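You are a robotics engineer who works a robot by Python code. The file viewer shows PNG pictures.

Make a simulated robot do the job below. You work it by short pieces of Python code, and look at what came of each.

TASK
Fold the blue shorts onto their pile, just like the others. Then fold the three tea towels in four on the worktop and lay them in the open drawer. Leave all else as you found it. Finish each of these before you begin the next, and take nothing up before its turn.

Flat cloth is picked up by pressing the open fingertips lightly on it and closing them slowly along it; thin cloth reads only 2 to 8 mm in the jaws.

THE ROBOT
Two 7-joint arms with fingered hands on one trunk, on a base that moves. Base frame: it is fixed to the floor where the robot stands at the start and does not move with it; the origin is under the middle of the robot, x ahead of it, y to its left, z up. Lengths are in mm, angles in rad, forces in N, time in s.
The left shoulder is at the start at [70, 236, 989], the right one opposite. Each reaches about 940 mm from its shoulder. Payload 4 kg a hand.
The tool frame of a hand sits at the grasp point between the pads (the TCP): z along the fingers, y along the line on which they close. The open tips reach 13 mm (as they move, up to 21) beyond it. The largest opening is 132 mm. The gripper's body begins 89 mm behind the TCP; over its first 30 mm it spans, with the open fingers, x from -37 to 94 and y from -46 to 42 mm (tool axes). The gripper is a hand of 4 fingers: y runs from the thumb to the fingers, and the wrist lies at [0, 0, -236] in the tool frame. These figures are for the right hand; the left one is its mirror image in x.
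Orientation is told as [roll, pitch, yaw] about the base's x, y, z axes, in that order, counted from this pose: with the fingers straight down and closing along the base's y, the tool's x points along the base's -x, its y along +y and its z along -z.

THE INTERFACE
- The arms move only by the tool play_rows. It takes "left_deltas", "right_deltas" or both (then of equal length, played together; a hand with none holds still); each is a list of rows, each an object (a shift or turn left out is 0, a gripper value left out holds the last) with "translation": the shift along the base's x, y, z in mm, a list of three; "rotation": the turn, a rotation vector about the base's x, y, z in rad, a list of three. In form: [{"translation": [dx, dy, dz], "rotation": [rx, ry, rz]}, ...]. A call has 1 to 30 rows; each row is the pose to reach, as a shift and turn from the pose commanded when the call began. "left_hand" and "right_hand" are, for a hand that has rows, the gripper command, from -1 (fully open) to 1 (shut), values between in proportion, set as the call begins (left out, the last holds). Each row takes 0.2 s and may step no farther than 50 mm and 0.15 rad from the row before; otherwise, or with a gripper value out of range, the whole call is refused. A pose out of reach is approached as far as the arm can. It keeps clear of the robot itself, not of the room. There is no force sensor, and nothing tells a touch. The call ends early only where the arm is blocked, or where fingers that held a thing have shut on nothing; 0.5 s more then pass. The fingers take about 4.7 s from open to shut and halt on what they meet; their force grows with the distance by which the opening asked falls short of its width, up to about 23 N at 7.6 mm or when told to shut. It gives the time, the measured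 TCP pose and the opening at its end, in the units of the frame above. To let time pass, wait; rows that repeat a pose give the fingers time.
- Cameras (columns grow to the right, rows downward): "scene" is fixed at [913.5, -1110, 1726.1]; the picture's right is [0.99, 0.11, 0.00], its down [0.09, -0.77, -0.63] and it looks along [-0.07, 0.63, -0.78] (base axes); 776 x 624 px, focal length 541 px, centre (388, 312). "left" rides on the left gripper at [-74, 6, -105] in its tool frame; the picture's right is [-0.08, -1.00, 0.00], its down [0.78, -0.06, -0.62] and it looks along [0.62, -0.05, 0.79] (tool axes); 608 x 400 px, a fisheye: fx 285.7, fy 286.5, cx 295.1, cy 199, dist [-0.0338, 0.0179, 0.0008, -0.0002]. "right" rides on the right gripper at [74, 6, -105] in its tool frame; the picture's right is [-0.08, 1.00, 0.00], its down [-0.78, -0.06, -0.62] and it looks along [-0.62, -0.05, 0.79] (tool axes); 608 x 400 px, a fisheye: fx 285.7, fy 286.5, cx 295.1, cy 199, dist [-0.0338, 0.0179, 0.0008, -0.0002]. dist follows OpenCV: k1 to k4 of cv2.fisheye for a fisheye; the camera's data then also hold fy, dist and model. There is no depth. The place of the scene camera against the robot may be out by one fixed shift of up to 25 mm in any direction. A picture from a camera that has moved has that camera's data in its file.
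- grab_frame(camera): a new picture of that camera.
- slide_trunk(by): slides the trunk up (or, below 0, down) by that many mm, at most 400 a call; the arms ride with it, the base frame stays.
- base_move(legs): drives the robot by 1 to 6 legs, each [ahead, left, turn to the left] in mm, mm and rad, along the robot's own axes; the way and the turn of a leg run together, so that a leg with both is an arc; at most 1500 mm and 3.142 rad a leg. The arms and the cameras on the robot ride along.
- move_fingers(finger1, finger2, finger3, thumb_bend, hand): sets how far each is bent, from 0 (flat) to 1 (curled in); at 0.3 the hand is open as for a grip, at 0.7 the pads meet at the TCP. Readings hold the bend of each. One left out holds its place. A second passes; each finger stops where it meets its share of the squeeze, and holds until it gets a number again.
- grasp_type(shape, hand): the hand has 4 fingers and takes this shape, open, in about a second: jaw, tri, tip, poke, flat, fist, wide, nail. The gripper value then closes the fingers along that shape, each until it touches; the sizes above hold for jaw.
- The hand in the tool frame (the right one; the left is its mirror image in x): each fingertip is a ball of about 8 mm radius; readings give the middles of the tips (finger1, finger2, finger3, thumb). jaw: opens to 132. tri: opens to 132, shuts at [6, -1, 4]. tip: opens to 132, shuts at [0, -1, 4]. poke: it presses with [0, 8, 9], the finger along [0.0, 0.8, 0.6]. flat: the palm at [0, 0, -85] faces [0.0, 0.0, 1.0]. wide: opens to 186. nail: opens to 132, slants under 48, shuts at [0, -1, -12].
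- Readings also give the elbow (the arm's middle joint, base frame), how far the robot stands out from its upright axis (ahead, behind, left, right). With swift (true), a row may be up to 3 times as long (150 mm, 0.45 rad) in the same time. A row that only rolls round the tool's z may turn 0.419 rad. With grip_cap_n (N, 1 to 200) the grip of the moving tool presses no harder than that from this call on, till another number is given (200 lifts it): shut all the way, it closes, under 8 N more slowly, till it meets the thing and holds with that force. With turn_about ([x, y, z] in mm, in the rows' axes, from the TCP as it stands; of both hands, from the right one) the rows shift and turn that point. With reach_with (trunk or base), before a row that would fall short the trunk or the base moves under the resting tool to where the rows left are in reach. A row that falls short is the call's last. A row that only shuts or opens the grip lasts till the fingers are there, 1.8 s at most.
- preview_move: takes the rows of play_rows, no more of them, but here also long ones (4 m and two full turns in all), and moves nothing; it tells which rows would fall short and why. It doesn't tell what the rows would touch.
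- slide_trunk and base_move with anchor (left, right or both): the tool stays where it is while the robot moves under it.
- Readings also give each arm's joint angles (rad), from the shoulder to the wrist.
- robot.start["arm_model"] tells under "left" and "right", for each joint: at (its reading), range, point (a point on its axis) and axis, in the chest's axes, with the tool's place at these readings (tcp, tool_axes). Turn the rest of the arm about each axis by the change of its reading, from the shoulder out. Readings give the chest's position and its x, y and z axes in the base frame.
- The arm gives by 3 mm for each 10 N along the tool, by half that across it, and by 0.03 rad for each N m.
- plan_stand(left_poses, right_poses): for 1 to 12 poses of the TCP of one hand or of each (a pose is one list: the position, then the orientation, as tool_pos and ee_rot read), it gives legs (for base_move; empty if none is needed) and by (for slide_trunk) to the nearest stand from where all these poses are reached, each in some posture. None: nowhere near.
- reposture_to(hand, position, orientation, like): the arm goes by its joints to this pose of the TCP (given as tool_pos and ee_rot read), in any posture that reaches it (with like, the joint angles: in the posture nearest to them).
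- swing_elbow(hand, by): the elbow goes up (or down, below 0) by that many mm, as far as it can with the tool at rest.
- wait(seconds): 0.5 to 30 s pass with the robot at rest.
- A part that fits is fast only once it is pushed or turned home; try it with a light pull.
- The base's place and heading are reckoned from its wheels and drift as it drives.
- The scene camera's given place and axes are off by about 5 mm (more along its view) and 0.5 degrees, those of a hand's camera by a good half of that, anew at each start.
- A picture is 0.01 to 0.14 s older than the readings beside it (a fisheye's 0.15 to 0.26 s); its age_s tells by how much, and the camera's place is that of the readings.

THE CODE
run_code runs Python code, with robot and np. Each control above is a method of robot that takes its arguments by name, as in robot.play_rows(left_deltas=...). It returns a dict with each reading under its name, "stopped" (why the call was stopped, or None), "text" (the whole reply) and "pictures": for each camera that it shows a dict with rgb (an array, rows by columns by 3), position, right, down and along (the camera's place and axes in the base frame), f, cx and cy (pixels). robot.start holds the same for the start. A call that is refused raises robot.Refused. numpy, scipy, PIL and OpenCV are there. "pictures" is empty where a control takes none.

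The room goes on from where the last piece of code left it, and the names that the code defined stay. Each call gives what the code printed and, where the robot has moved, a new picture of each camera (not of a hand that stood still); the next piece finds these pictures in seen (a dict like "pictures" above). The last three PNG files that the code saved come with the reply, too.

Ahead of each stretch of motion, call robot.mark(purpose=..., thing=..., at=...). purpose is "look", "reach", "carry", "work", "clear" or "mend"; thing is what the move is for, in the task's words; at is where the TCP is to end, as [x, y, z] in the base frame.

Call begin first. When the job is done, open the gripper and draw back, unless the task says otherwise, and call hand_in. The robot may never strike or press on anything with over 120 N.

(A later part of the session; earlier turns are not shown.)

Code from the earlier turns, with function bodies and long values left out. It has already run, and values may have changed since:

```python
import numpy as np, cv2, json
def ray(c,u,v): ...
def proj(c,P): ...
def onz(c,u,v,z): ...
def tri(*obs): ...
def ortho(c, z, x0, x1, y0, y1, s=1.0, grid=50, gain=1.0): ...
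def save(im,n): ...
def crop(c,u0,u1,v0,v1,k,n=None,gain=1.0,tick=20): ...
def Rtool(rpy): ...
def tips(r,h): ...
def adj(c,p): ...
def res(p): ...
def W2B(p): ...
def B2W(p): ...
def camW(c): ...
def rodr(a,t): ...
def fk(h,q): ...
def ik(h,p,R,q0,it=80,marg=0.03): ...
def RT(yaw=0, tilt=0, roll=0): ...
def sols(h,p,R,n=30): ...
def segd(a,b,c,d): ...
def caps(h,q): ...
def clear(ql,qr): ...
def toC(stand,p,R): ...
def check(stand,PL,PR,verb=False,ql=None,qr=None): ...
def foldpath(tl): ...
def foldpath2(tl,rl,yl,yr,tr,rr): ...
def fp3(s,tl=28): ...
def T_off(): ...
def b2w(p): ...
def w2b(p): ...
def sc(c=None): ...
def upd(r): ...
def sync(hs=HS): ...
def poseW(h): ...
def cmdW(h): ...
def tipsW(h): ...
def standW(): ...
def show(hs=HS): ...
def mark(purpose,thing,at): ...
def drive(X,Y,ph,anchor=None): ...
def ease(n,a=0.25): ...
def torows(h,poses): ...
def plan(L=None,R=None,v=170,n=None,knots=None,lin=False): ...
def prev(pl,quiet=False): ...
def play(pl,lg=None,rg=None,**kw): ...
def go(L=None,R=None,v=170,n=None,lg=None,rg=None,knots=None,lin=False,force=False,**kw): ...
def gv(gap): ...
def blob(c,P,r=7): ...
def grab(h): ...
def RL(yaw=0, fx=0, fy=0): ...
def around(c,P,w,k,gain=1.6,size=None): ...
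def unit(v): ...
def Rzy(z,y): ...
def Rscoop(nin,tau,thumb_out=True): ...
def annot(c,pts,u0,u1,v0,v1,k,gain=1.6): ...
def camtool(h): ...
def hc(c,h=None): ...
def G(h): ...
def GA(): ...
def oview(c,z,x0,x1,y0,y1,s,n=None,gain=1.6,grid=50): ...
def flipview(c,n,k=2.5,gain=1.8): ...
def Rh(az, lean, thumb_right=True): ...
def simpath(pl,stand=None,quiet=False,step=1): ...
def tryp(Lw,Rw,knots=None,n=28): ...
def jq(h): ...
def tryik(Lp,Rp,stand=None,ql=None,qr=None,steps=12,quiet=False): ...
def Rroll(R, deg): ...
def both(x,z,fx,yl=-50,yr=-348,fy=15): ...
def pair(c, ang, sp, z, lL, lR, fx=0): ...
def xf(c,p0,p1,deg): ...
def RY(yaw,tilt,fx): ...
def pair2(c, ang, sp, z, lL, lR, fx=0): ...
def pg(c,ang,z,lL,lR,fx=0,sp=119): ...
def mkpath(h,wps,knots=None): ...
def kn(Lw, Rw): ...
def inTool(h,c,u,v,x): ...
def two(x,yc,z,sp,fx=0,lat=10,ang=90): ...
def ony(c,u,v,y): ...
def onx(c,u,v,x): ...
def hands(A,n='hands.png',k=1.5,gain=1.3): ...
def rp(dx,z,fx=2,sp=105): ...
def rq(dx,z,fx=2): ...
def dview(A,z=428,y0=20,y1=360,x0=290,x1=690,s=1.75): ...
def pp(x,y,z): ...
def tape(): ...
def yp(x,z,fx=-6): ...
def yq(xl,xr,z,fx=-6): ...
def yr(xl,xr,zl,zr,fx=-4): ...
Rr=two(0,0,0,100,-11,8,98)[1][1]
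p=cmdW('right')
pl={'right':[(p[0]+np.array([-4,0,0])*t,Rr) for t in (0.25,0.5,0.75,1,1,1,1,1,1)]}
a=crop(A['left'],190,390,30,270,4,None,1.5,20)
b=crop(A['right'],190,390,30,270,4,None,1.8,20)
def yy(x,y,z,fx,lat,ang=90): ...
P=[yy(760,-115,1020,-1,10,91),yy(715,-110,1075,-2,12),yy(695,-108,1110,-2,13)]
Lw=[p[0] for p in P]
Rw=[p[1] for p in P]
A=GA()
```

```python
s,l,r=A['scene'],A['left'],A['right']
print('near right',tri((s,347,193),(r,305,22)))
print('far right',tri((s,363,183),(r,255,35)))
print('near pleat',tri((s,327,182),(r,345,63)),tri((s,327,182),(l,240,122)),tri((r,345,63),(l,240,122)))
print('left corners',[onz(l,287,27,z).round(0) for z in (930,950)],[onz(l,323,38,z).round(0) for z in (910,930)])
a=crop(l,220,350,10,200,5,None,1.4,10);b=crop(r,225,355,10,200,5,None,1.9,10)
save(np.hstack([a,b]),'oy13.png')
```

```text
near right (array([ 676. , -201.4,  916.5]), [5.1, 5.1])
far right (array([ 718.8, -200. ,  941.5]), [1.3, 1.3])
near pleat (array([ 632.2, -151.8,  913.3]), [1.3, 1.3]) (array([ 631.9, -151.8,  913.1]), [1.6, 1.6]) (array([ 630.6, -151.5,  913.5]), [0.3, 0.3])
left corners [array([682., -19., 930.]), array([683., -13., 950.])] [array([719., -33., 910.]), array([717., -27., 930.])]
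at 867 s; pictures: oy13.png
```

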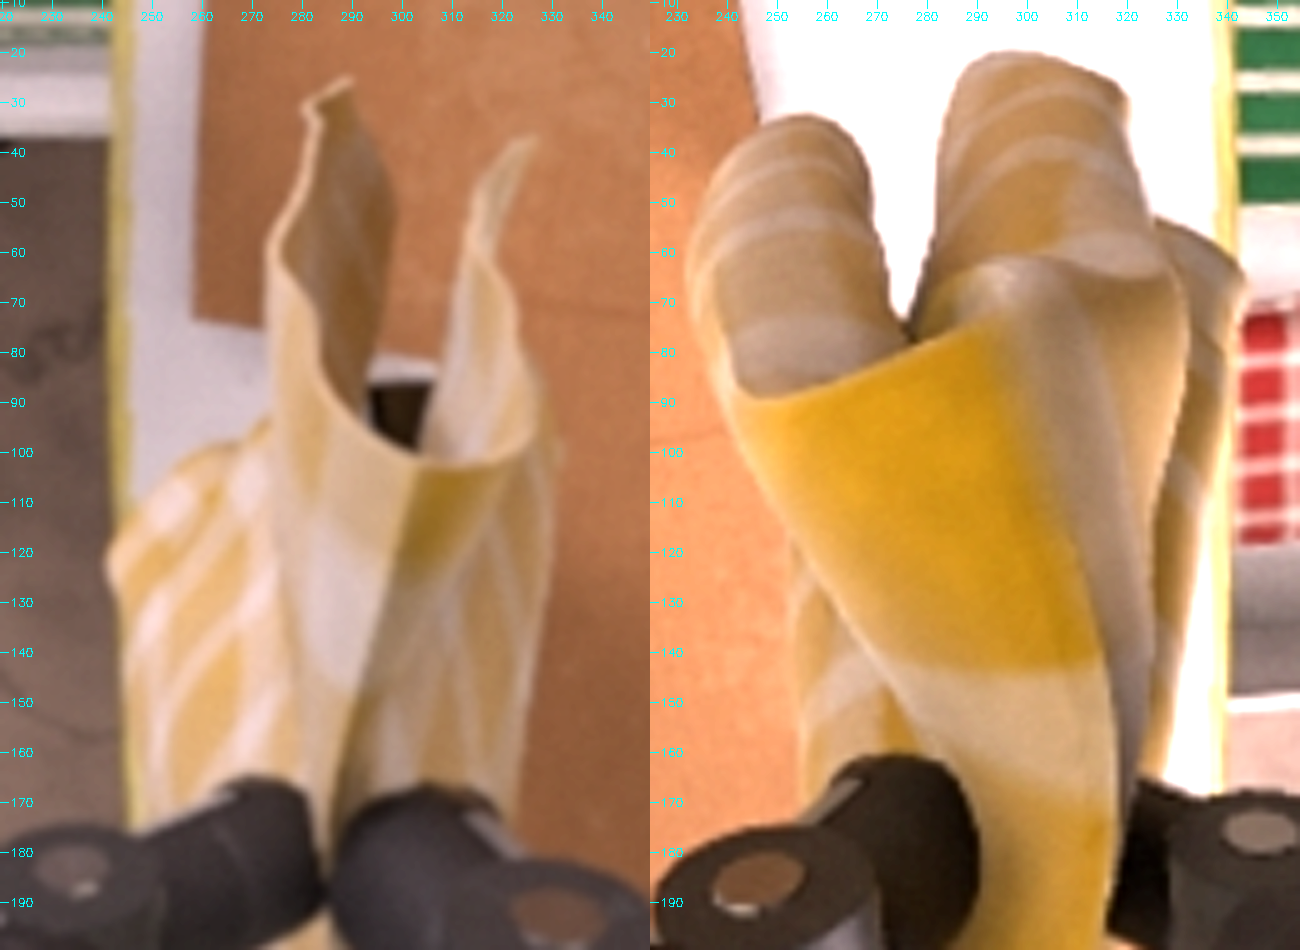

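```python
mark('carry','yellow tea towel',[220,186,675])
drive(-90,186,0)
upd(robot.slide_trunk(by=-345));sync()
show()
A=GA();hands(A)
s,l,r=A['scene'],A['left'],A['right']
crop(s,190,330,110,290,5,'sy14.png',1.3,10);
```

```text
left W [401.3 254.  772.8] cmd [401.3 254.  772.8] z [-0.03 -0.22 -0.97] y [-1.   -0.01  0.03] gap 0.0 q [ 2.04  0.55 -1.82  1.9  -1.21  0.44 -0.14]
right W [402.  117.6 759.1] cmd [402.  117.6 759.1] z [-0.03  0.22 -0.97] y [-1.    0.    0.03] gap 0.0 q [ 1.98  0.55 -1.8   1.88 -1.23  0.41 -0.18]
stand [-88.3 187.   -0.2 963.3] t 875.3
at 876 s; pictures: scene, right, left, hands.png, sy14.png
```

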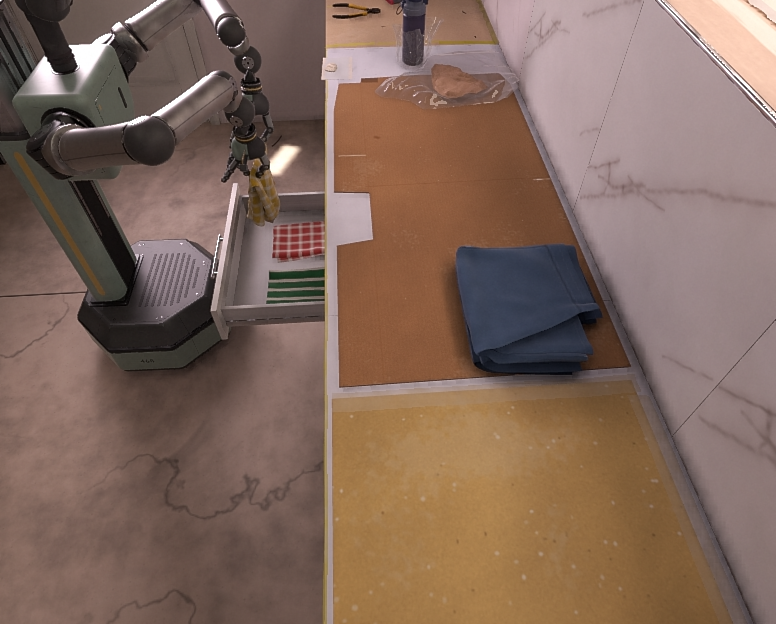

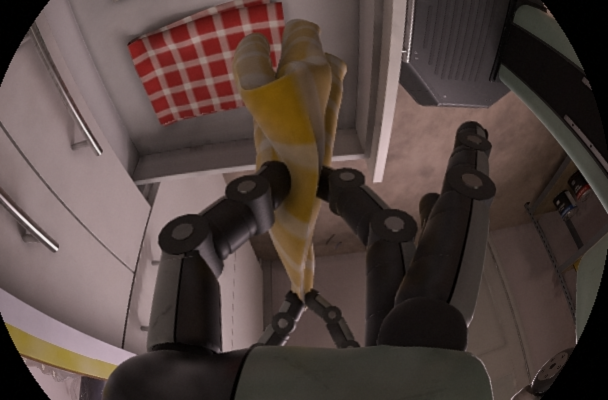

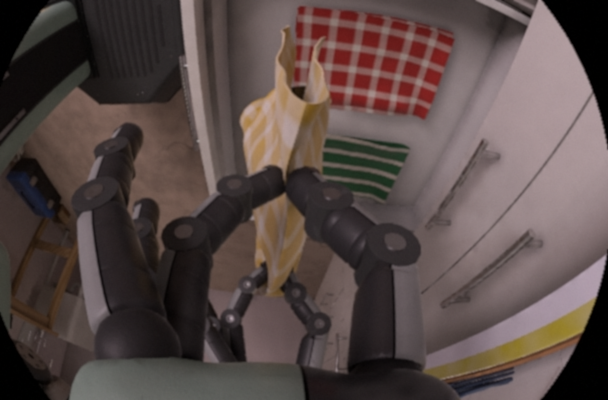

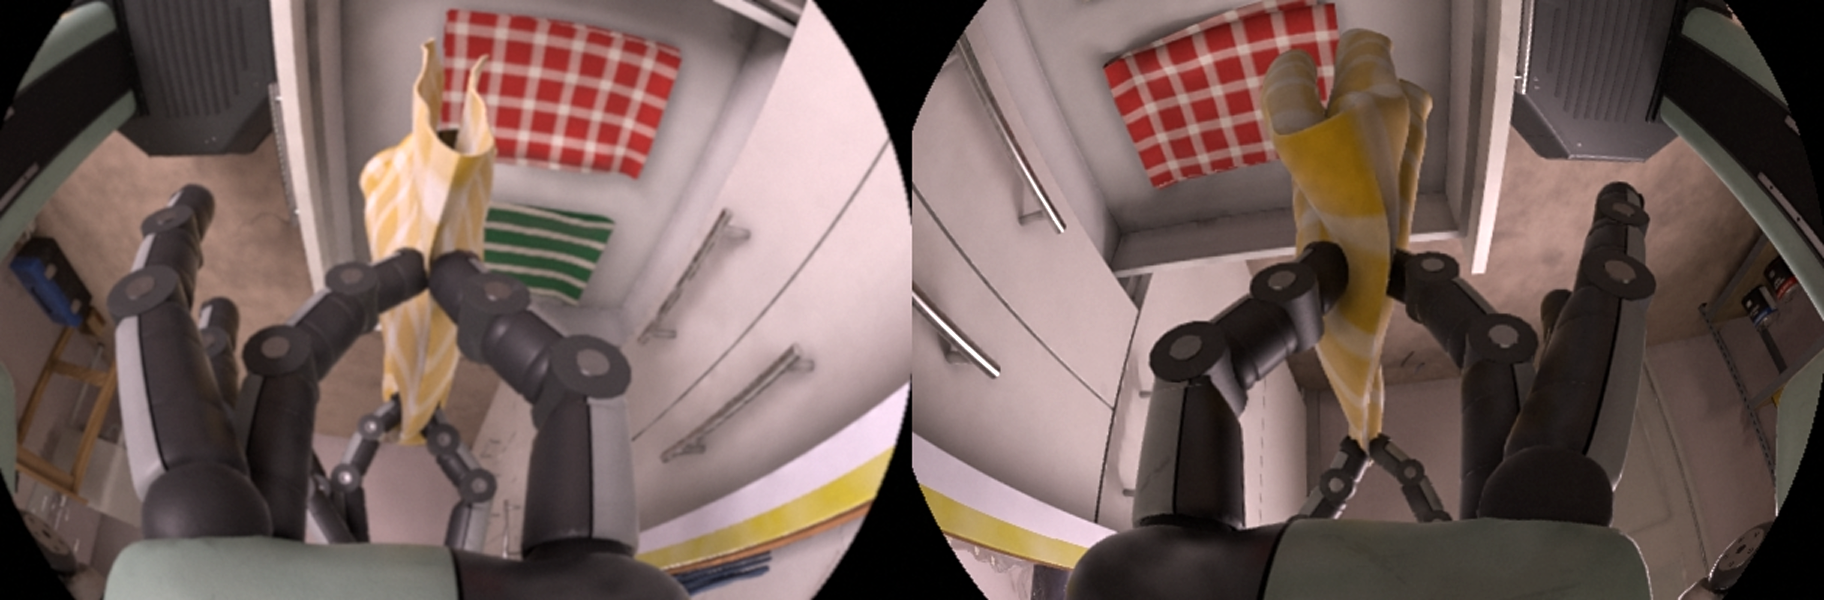

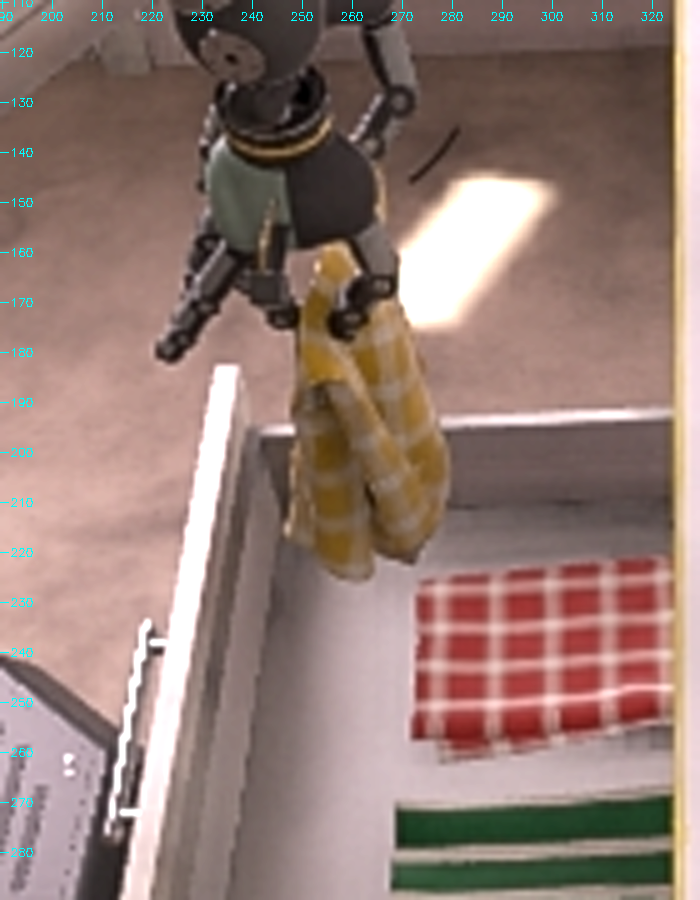

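```python
print('panel',onz(r,374,181,523).round(0),onz(r,382,181,523).round(0),onz(l,183,20,523).round(0),onz(l,196,20,523).round(0))
print('red',tri((l,298,7),(s,273,226)),onz(l,298,7,430).round(0),onz(l,453,34,444).round(0),onz(r,282,1,432).round(0))
print('handle',tri((l,484,140),(r,100,154)))
yc=186
def yz(x,z,fx,lat,dz=7,D=136.5):
    sp=np.sqrt(D*D-4*dz*dz);a,b=two(x,yc,z,sp,fx,lat);return (a[0]+[0,0,dz],a[1]),(b[0]+[0,0,-dz],b[1])
P1=[yz(330,755,-6,14,12),yz(245,742,-13,16,18),yz(205,712,-14,16,18),yz(205,676,-14,16,18)]
Lw=[p[0] for p in P1];Rw=[p[1] for p in P1]
go(Lw,Rw,v=110,knots=kn(Lw,Rw))
show()
A=GA();hands(A)
crop(A['scene'],150,300,140,290,6,'sy15.png',1.3,10);
```

```text
panel [269. 387. 523.] [254. 389. 523.] [258. 266. 523.] [276. 265. 523.]
red (array([395.2, 261.2, 418.4]), [0.5, 0.5]) [395. 264. 430.] [632. 276. 444.] [401.  96. 432.]
handle (array([645.9, 192.4, 604.4]), [2.1, 2.1])
left W [206.4 252.1 694.3] cmd [205.  251.8 694. ] z [-0.23 -0.27 -0.93] y [-0.97 -0.    0.24] gap 0.0 q [ 1.84  0.7  -1.77  2.43 -1.07  0.3   0.26]
right W [206.  120.3 657. ] cmd [205.  120.2 658. ] z [-0.23  0.27 -0.93] y [-0.97 -0.    0.24] gap 0.0 q [ 1.74  0.68 -1.8   2.4  -1.08  0.19  0.18]
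stand [-88.3 187.   -0.2 962.2] t 879.4
at 880 s; pictures: scene, right, left, hands.png, sy15.png
```

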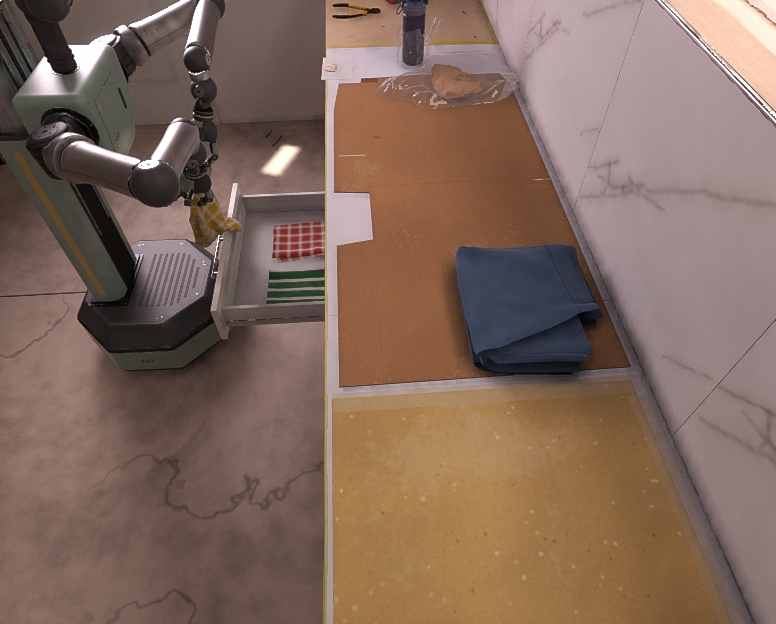

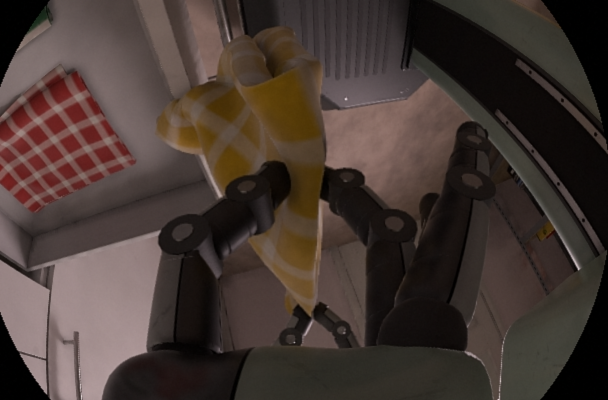

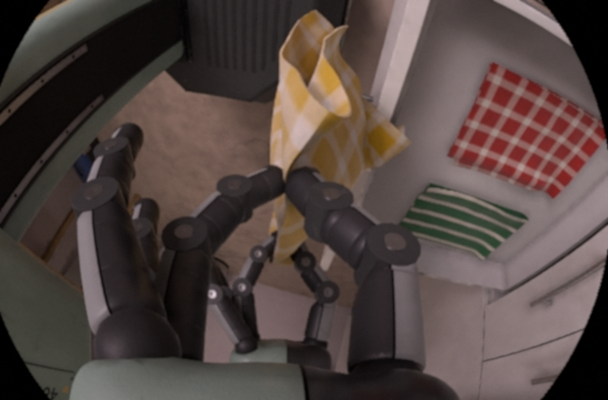

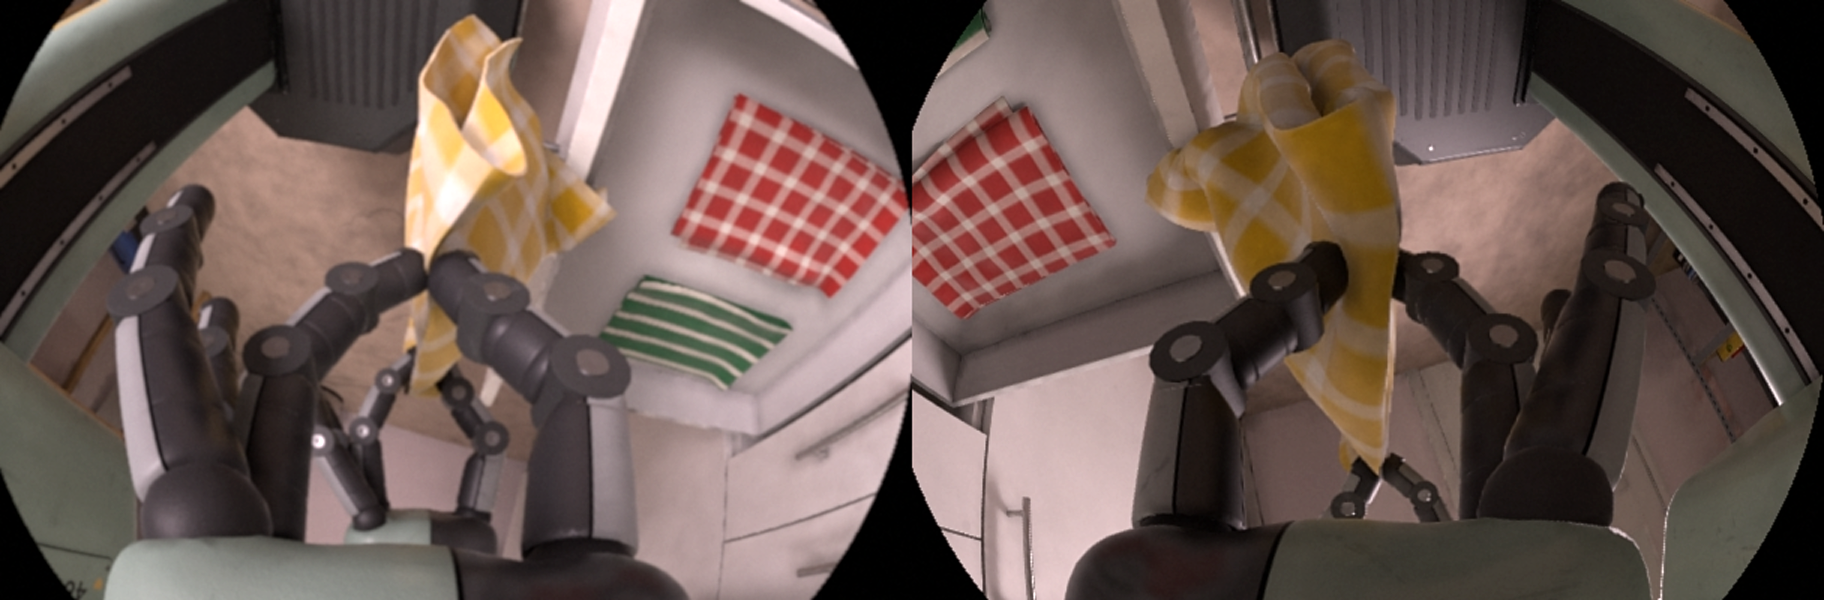

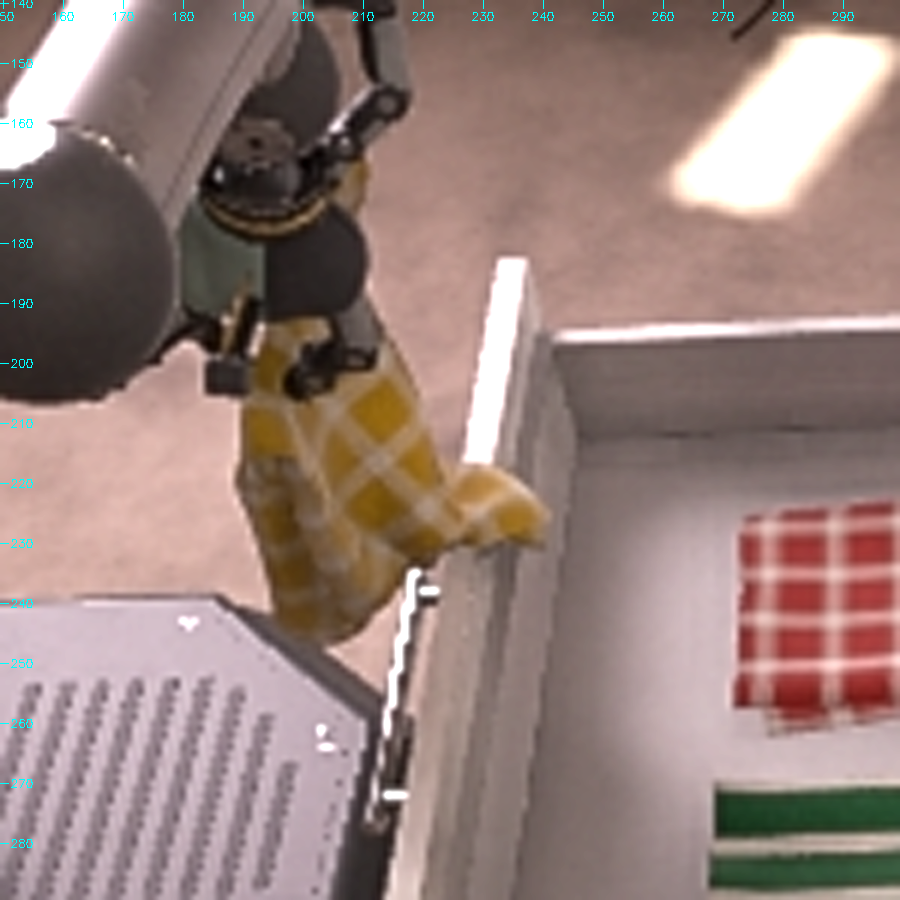

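```python
P1=[yz(203,720,-16,16,14),yz(200,762,-18,16,10)]
Lw=[p[0] for p in P1];Rw=[p[1] for p in P1]
mark('mend','yellow tea towel',[200,yc,690])
go(Lw,Rw,v=120,knots=kn(Lw,Rw))
B=GA()
p=yz(200,688,-18,16,10)
go([p[0]],[p[1]],v=100)
show()
A=GA();hands(A)
save(np.hstack([crop(B['scene'],150,280,140,290,6,None,1.3,10),crop(A['scene'],150,280,140,290,6,None,1.3,10)]),'sy16.png')
```

```text
left W [201.1 254.2 697.9] cmd [200.  253.5 698. ] z [-0.29 -0.27 -0.92] y [-0.95 -0.    0.3 ] gap 0.0 q [ 1.84  0.71 -1.77  2.4  -1.07  0.37  0.25]
right W [201.1 118.8 676.8] cmd [200.  118.5 678. ] z [-0.3   0.28 -0.91] y [-0.95 -0.    0.31] gap 0.0 q [ 1.78  0.7  -1.79  2.38 -1.08  0.32  0.19]
stand [-88.3 187.   -0.2 962. ] t 884.6
at 885 s; pictures: scene, right, left, hands.png, sy16.png
```

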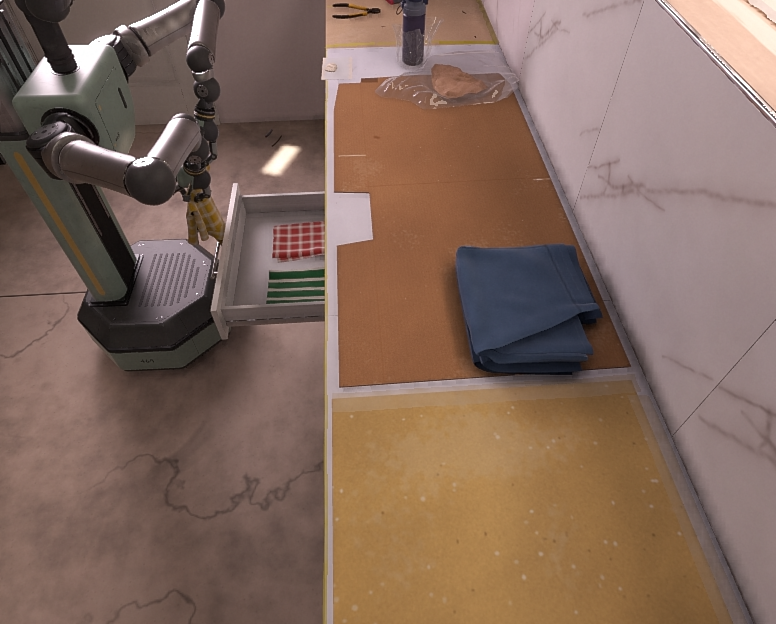

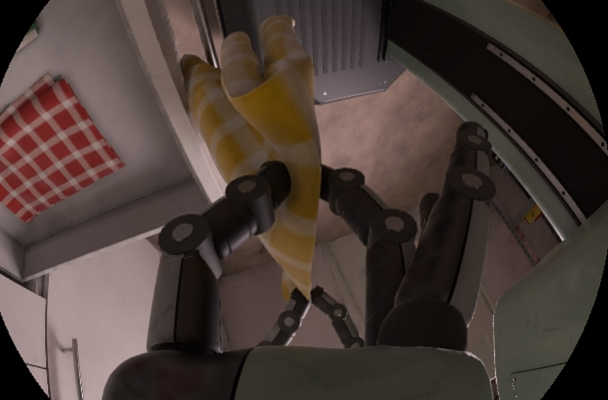

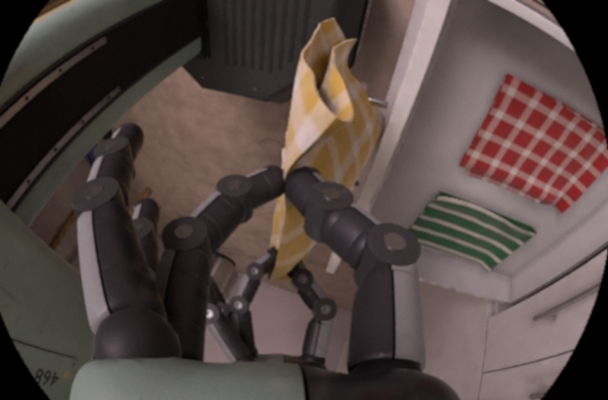

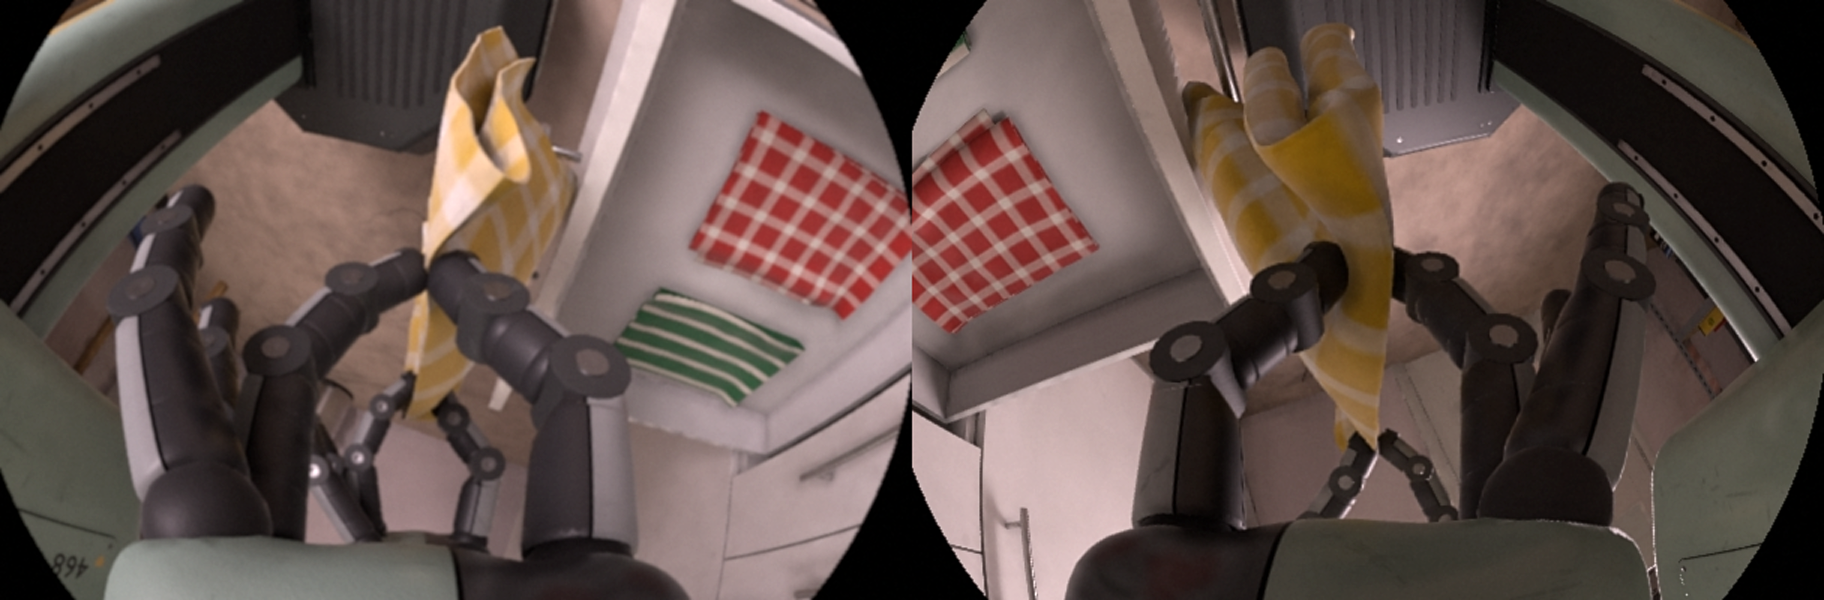

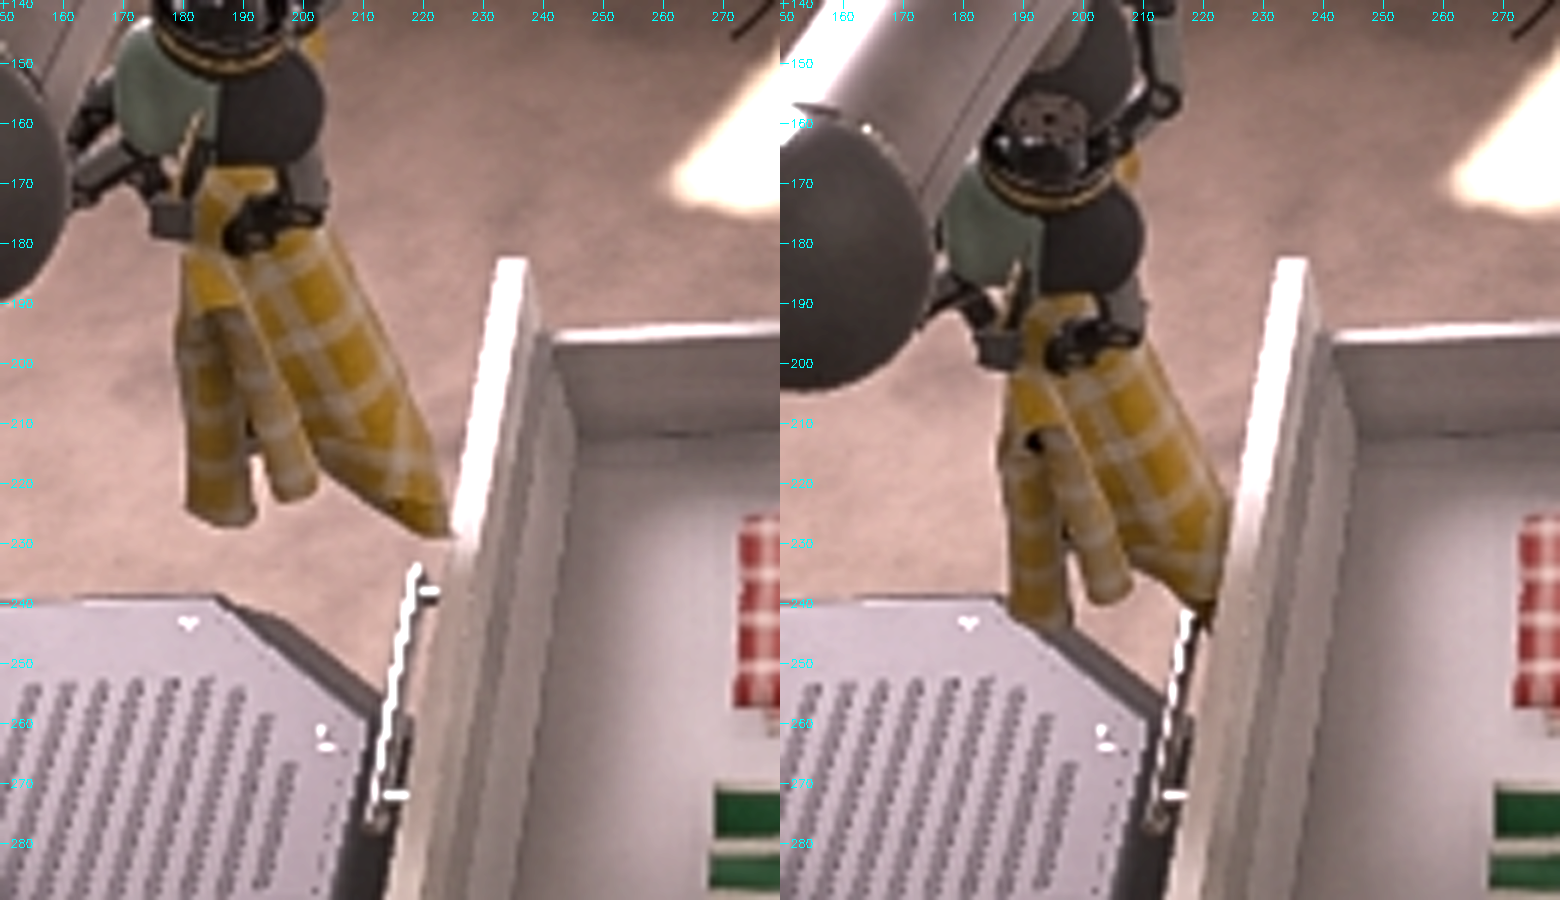

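```python
a=crop(B['left'],250,410,0,300,4,None,1.4,20);b=crop(B['right'],170,340,0,300,4,None,1.9,20)
save(np.hstack([a,b]),'oy17.png')
crop(B['scene'],172,232,160,236,14,'sy17.png',1.6,10);
a=crop(A['left'],250,410,0,300,4,None,1.4,20);b=crop(A['right'],170,340,0,300,4,None,1.9,20)
save(np.hstack([a,b]),'oy18.png')
```

```text
at 885 s; pictures: oy17.png, sy17.png, oy18.png
```

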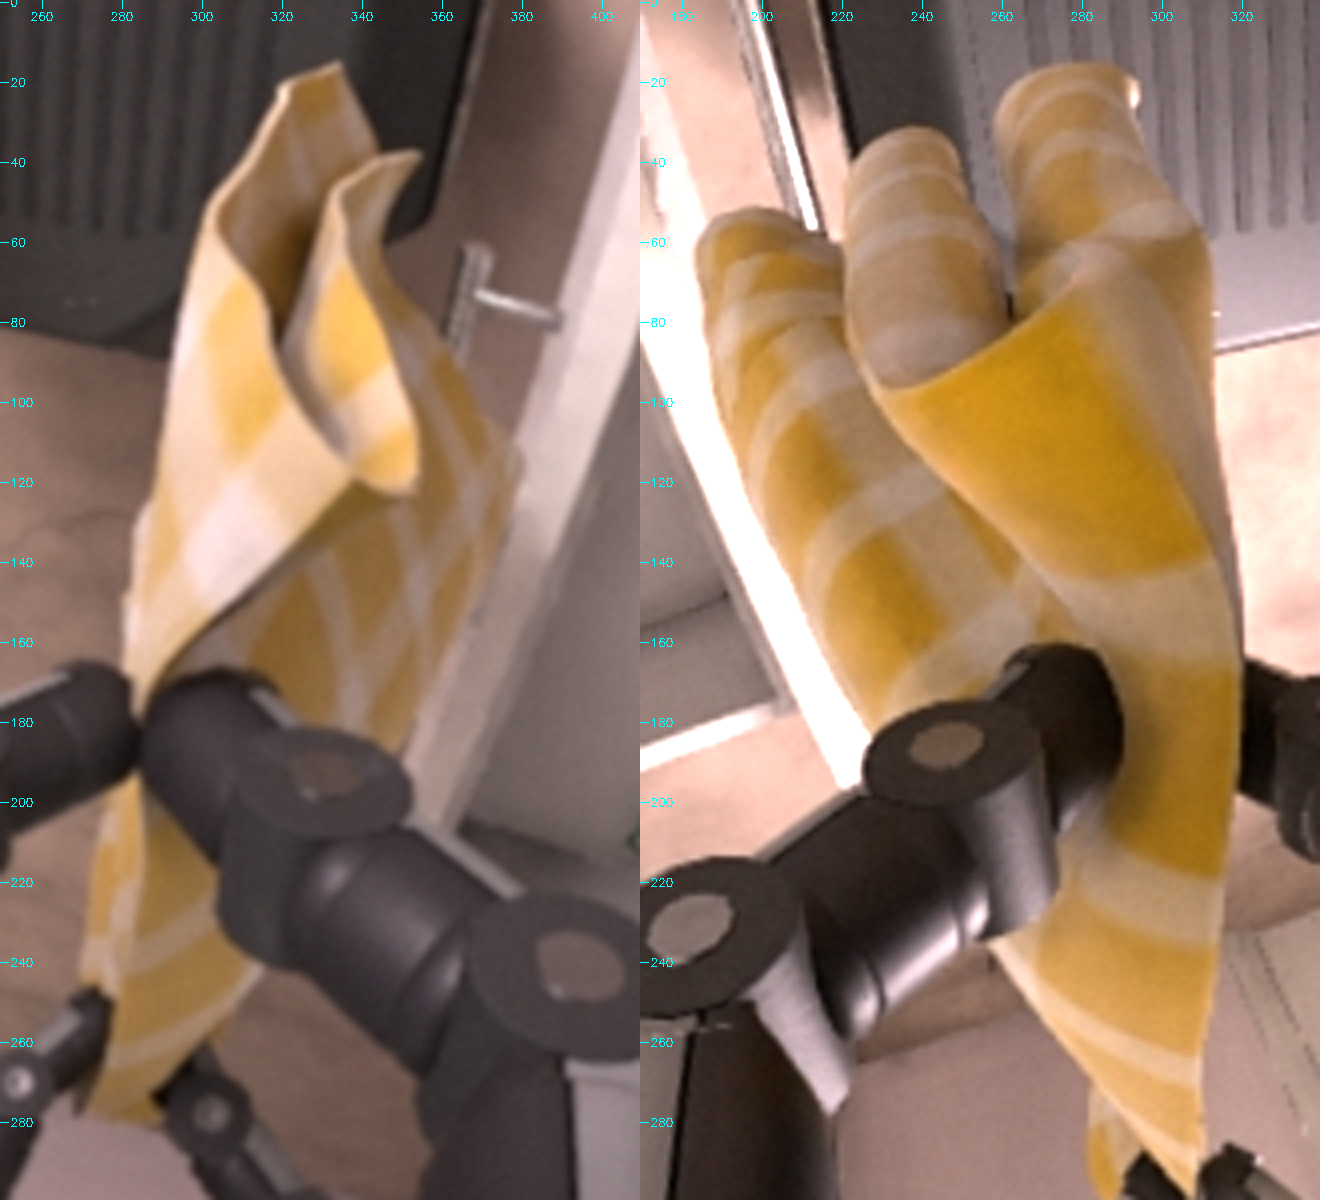

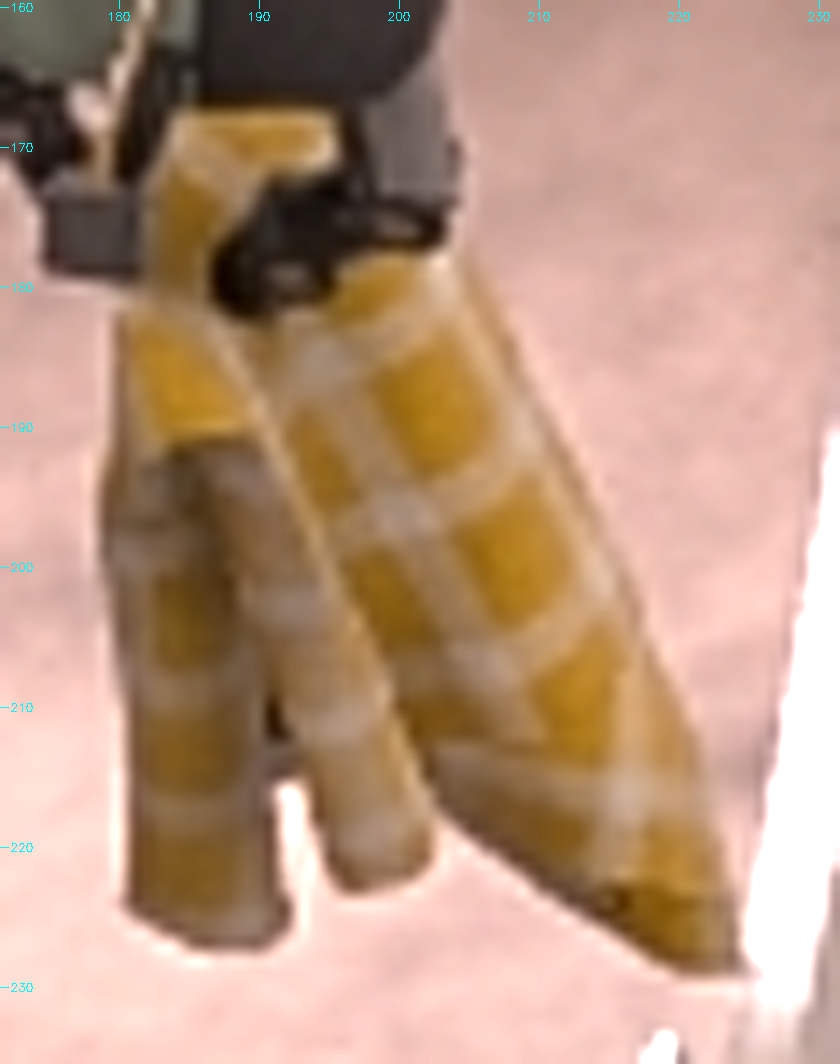

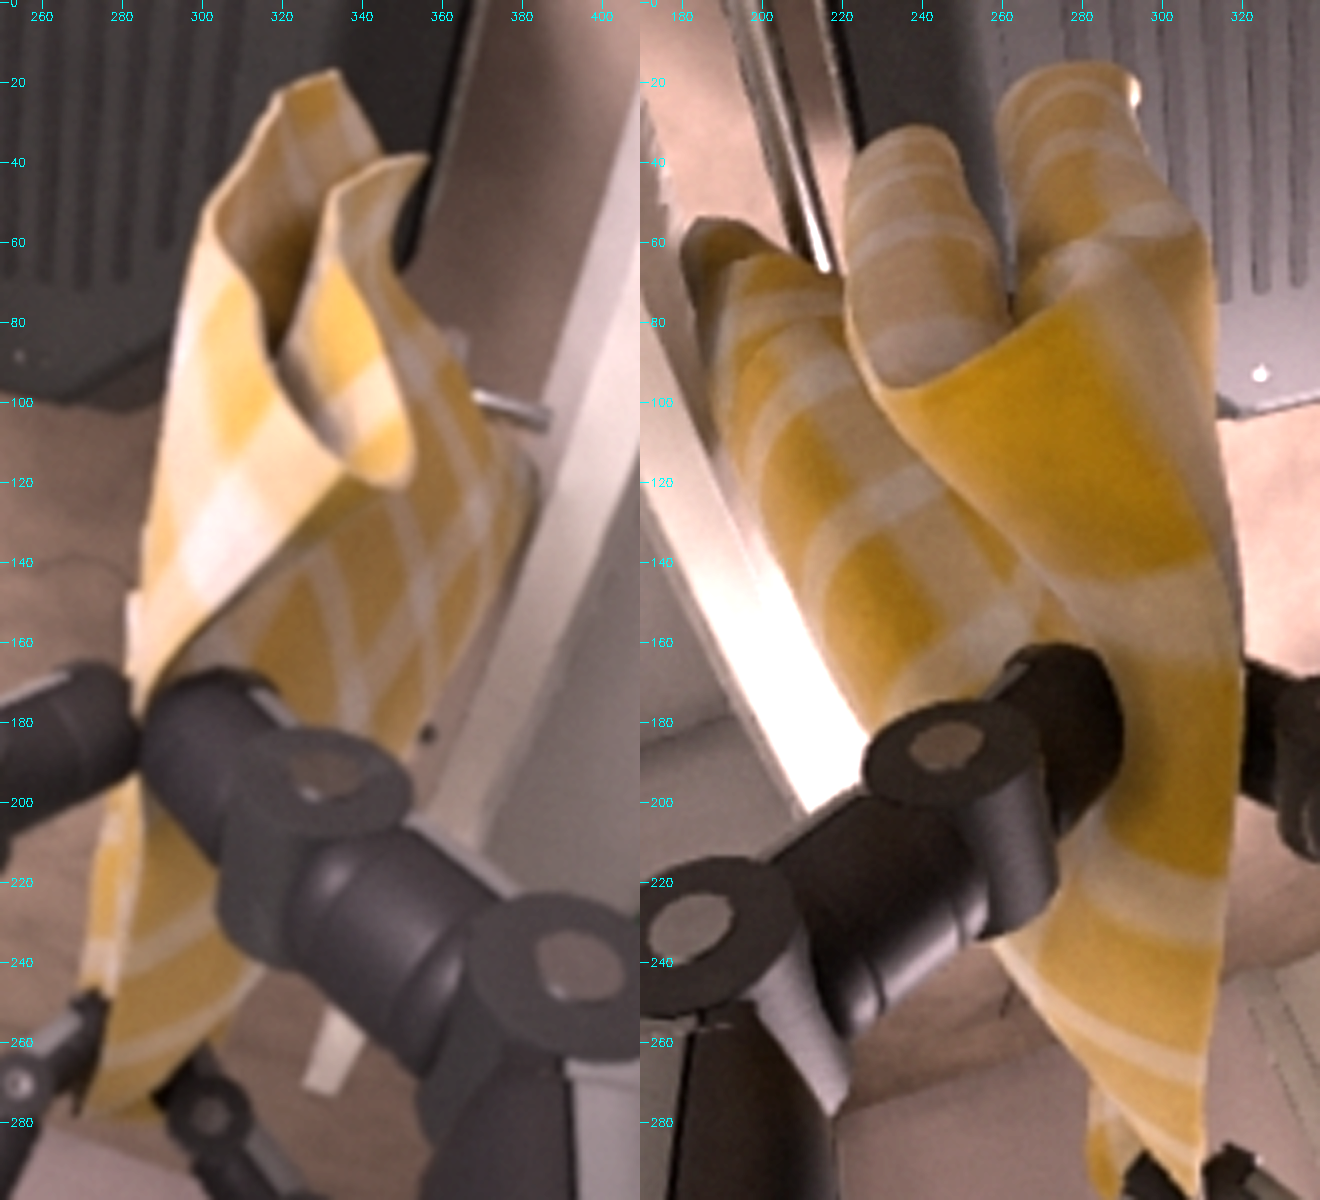

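```python
mark('mend','yellow tea towel',[745,0,885])
upd(robot.slide_trunk(by=345));sync()
drive(135,-35,0)
show()
yc=0
P1=[yz(480,1015,-10,15,8),yz(570,990,-6,13,7),yz(635,975,-3,11,7),yz(690,945,-2,10,7),yz(735,905,-2,9,6)]
Lw=[p[0] for p in P1];Rw=[p[1] for p in P1]
go(Lw,Rw,v=110,knots=kn(Lw,Rw))
show()
A=GA();hands(A)
crop(A['scene'],295,405,110,215,9,'sy19.png',1.3,10);
```

```text
left W [ 425.    25.8 1043.4] cmd [ 425.    25.8 1043.4] z [-0.29 -0.27 -0.92] y [-0.95  0.    0.3 ] gap 0.0 q [ 1.84  0.71 -1.77  2.41 -1.07  0.37  0.25]
right W [ 424.1 -110.  1022.5] cmd [ 424.1 -110.  1022.5] z [-0.3   0.28 -0.91] y [-0.95  0.    0.31] gap 0.0 q [ 1.77  0.7  -1.78  2.38 -1.08  0.32  0.19]
stand [ 134.2  -37.6   -0.6 1306.9] t 892.1
left W [736.6  66.4 910.7] cmd [735.  68. 911.] z [-0.03 -0.16 -0.99] y [-1.   -0.    0.03] gap 0.0 q [ 1.68  0.39 -2.03  1.37 -1.05  0.29 -0.54]
right W [736.5 -69.9 897.9] cmd [735. -68. 899.] z [-0.03  0.16 -0.99] y [-1.   -0.    0.03] gap 0.0 q [ 1.64  0.16 -2.05  1.22 -1.01  0.32 -0.45]
stand [ 134.5  -38.1   -0.6 1302.7] t 897.5
at 898 s; pictures: scene, right, left, hands.png, sy19.png
```

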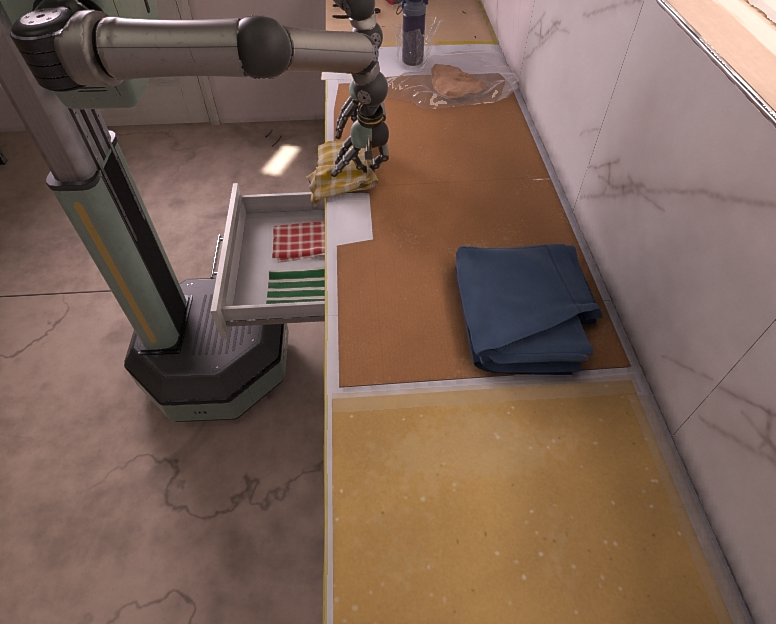

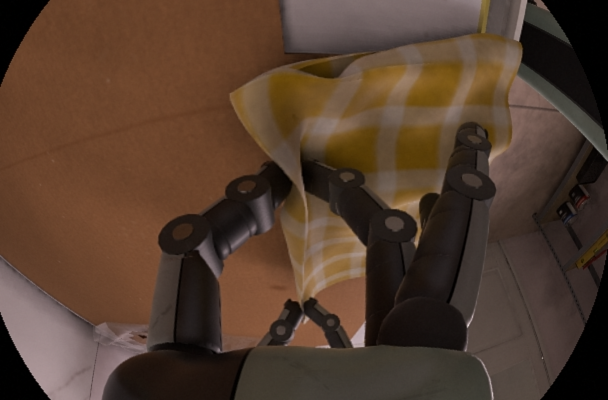

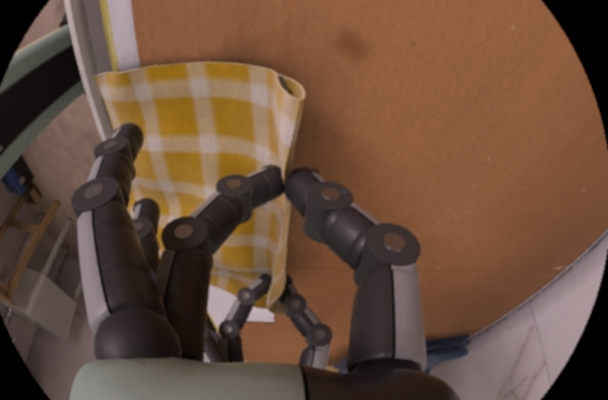

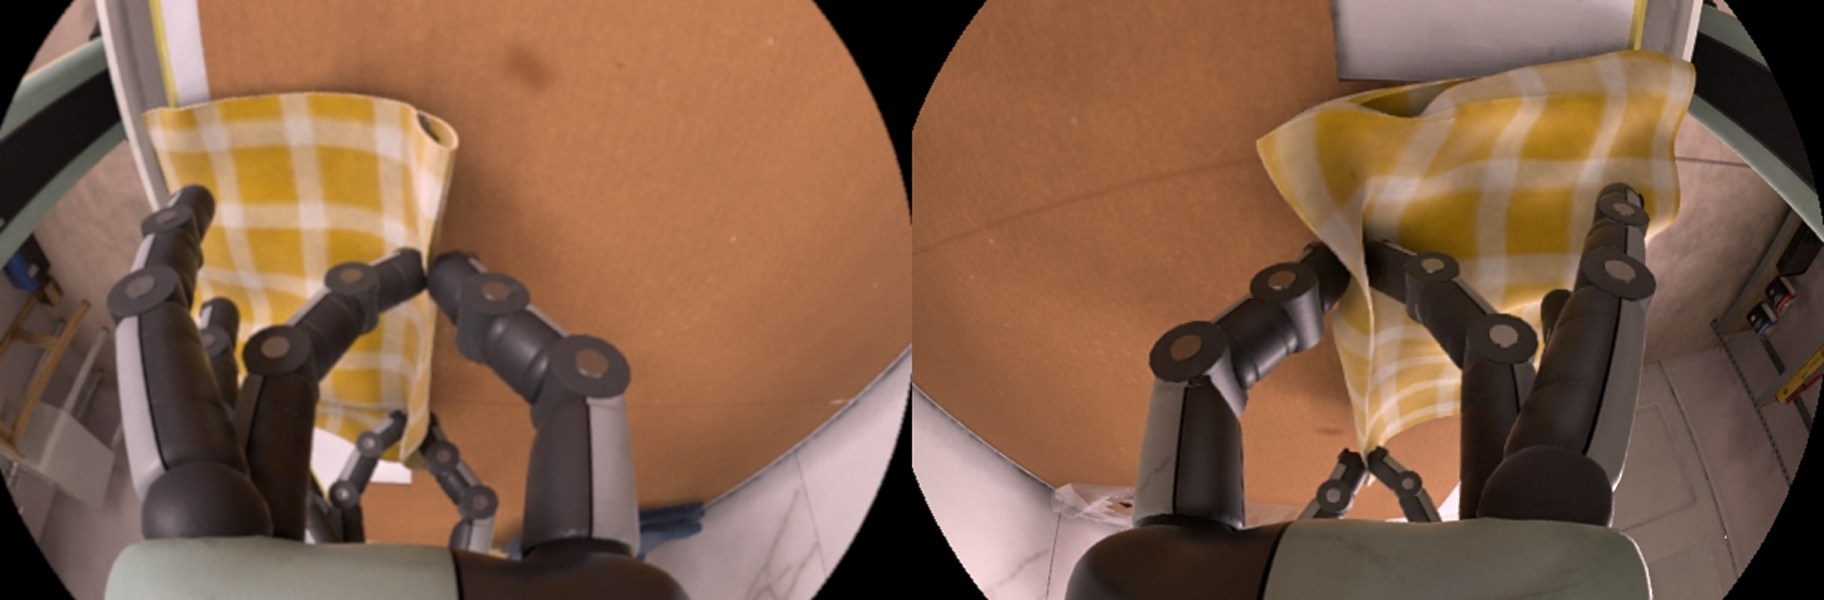

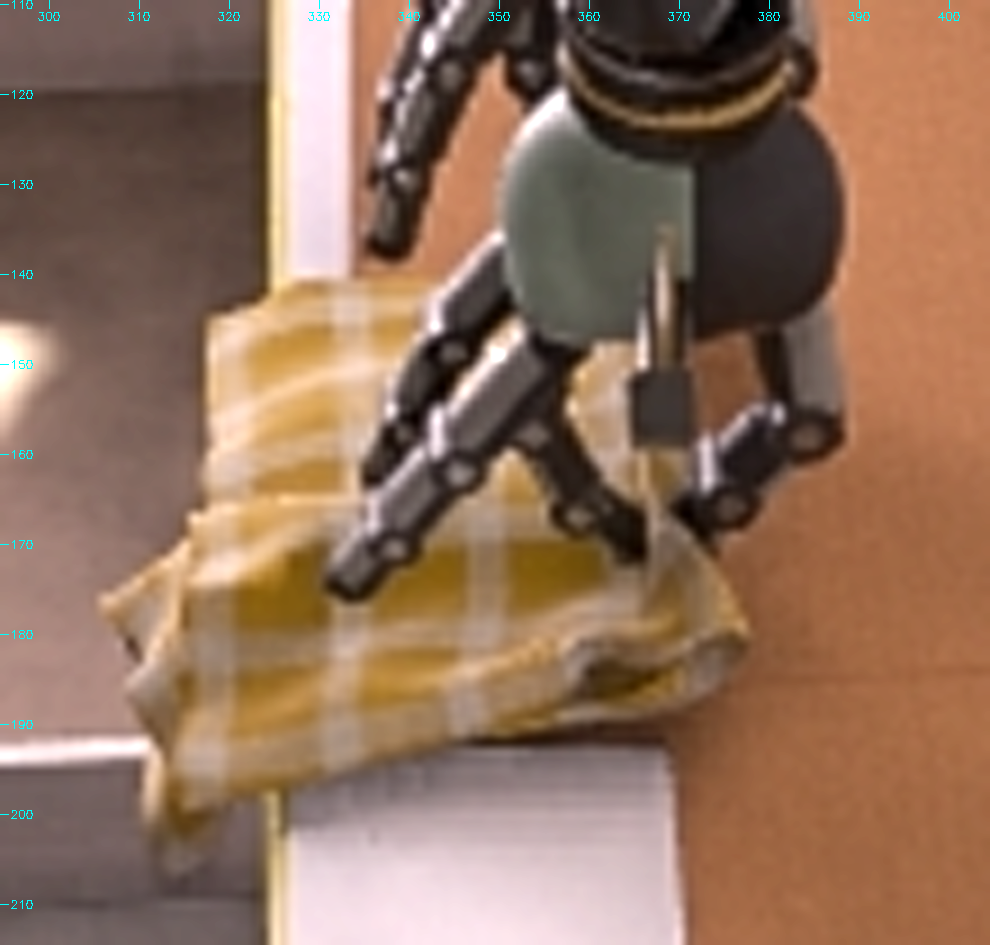

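```python
s,l,r=A['scene'],A['left'],A['right']
crop(r,400,540,10,170,7,'ry20.png',1.8,10)
crop(s,300,345,165,212,20,'sy20.png',1.5,5)
print('top end',tri((s,314,199),(r,520,45)))
print('C',tri((s,377,181),(r,231,95)))
for z in (830,845,860): print(z,onz(s,314,206,z).round(0),onz(s,306,176.5,z).round(0))
```

```text
top end (array([ 593.3, -135.9,  853.6]), [3.3, 3.3])
C (array([ 758.3, -111.1,  878.7]), [1.3, 1.3])
830 [ 593. -139.  830.] [569. -14. 830.]
845 [ 595. -157.  845.] [572. -34. 845.]
860 [ 597. -175.  860.] [574. -55. 860.]
at 898 s; pictures: ry20.png, sy20.png
```

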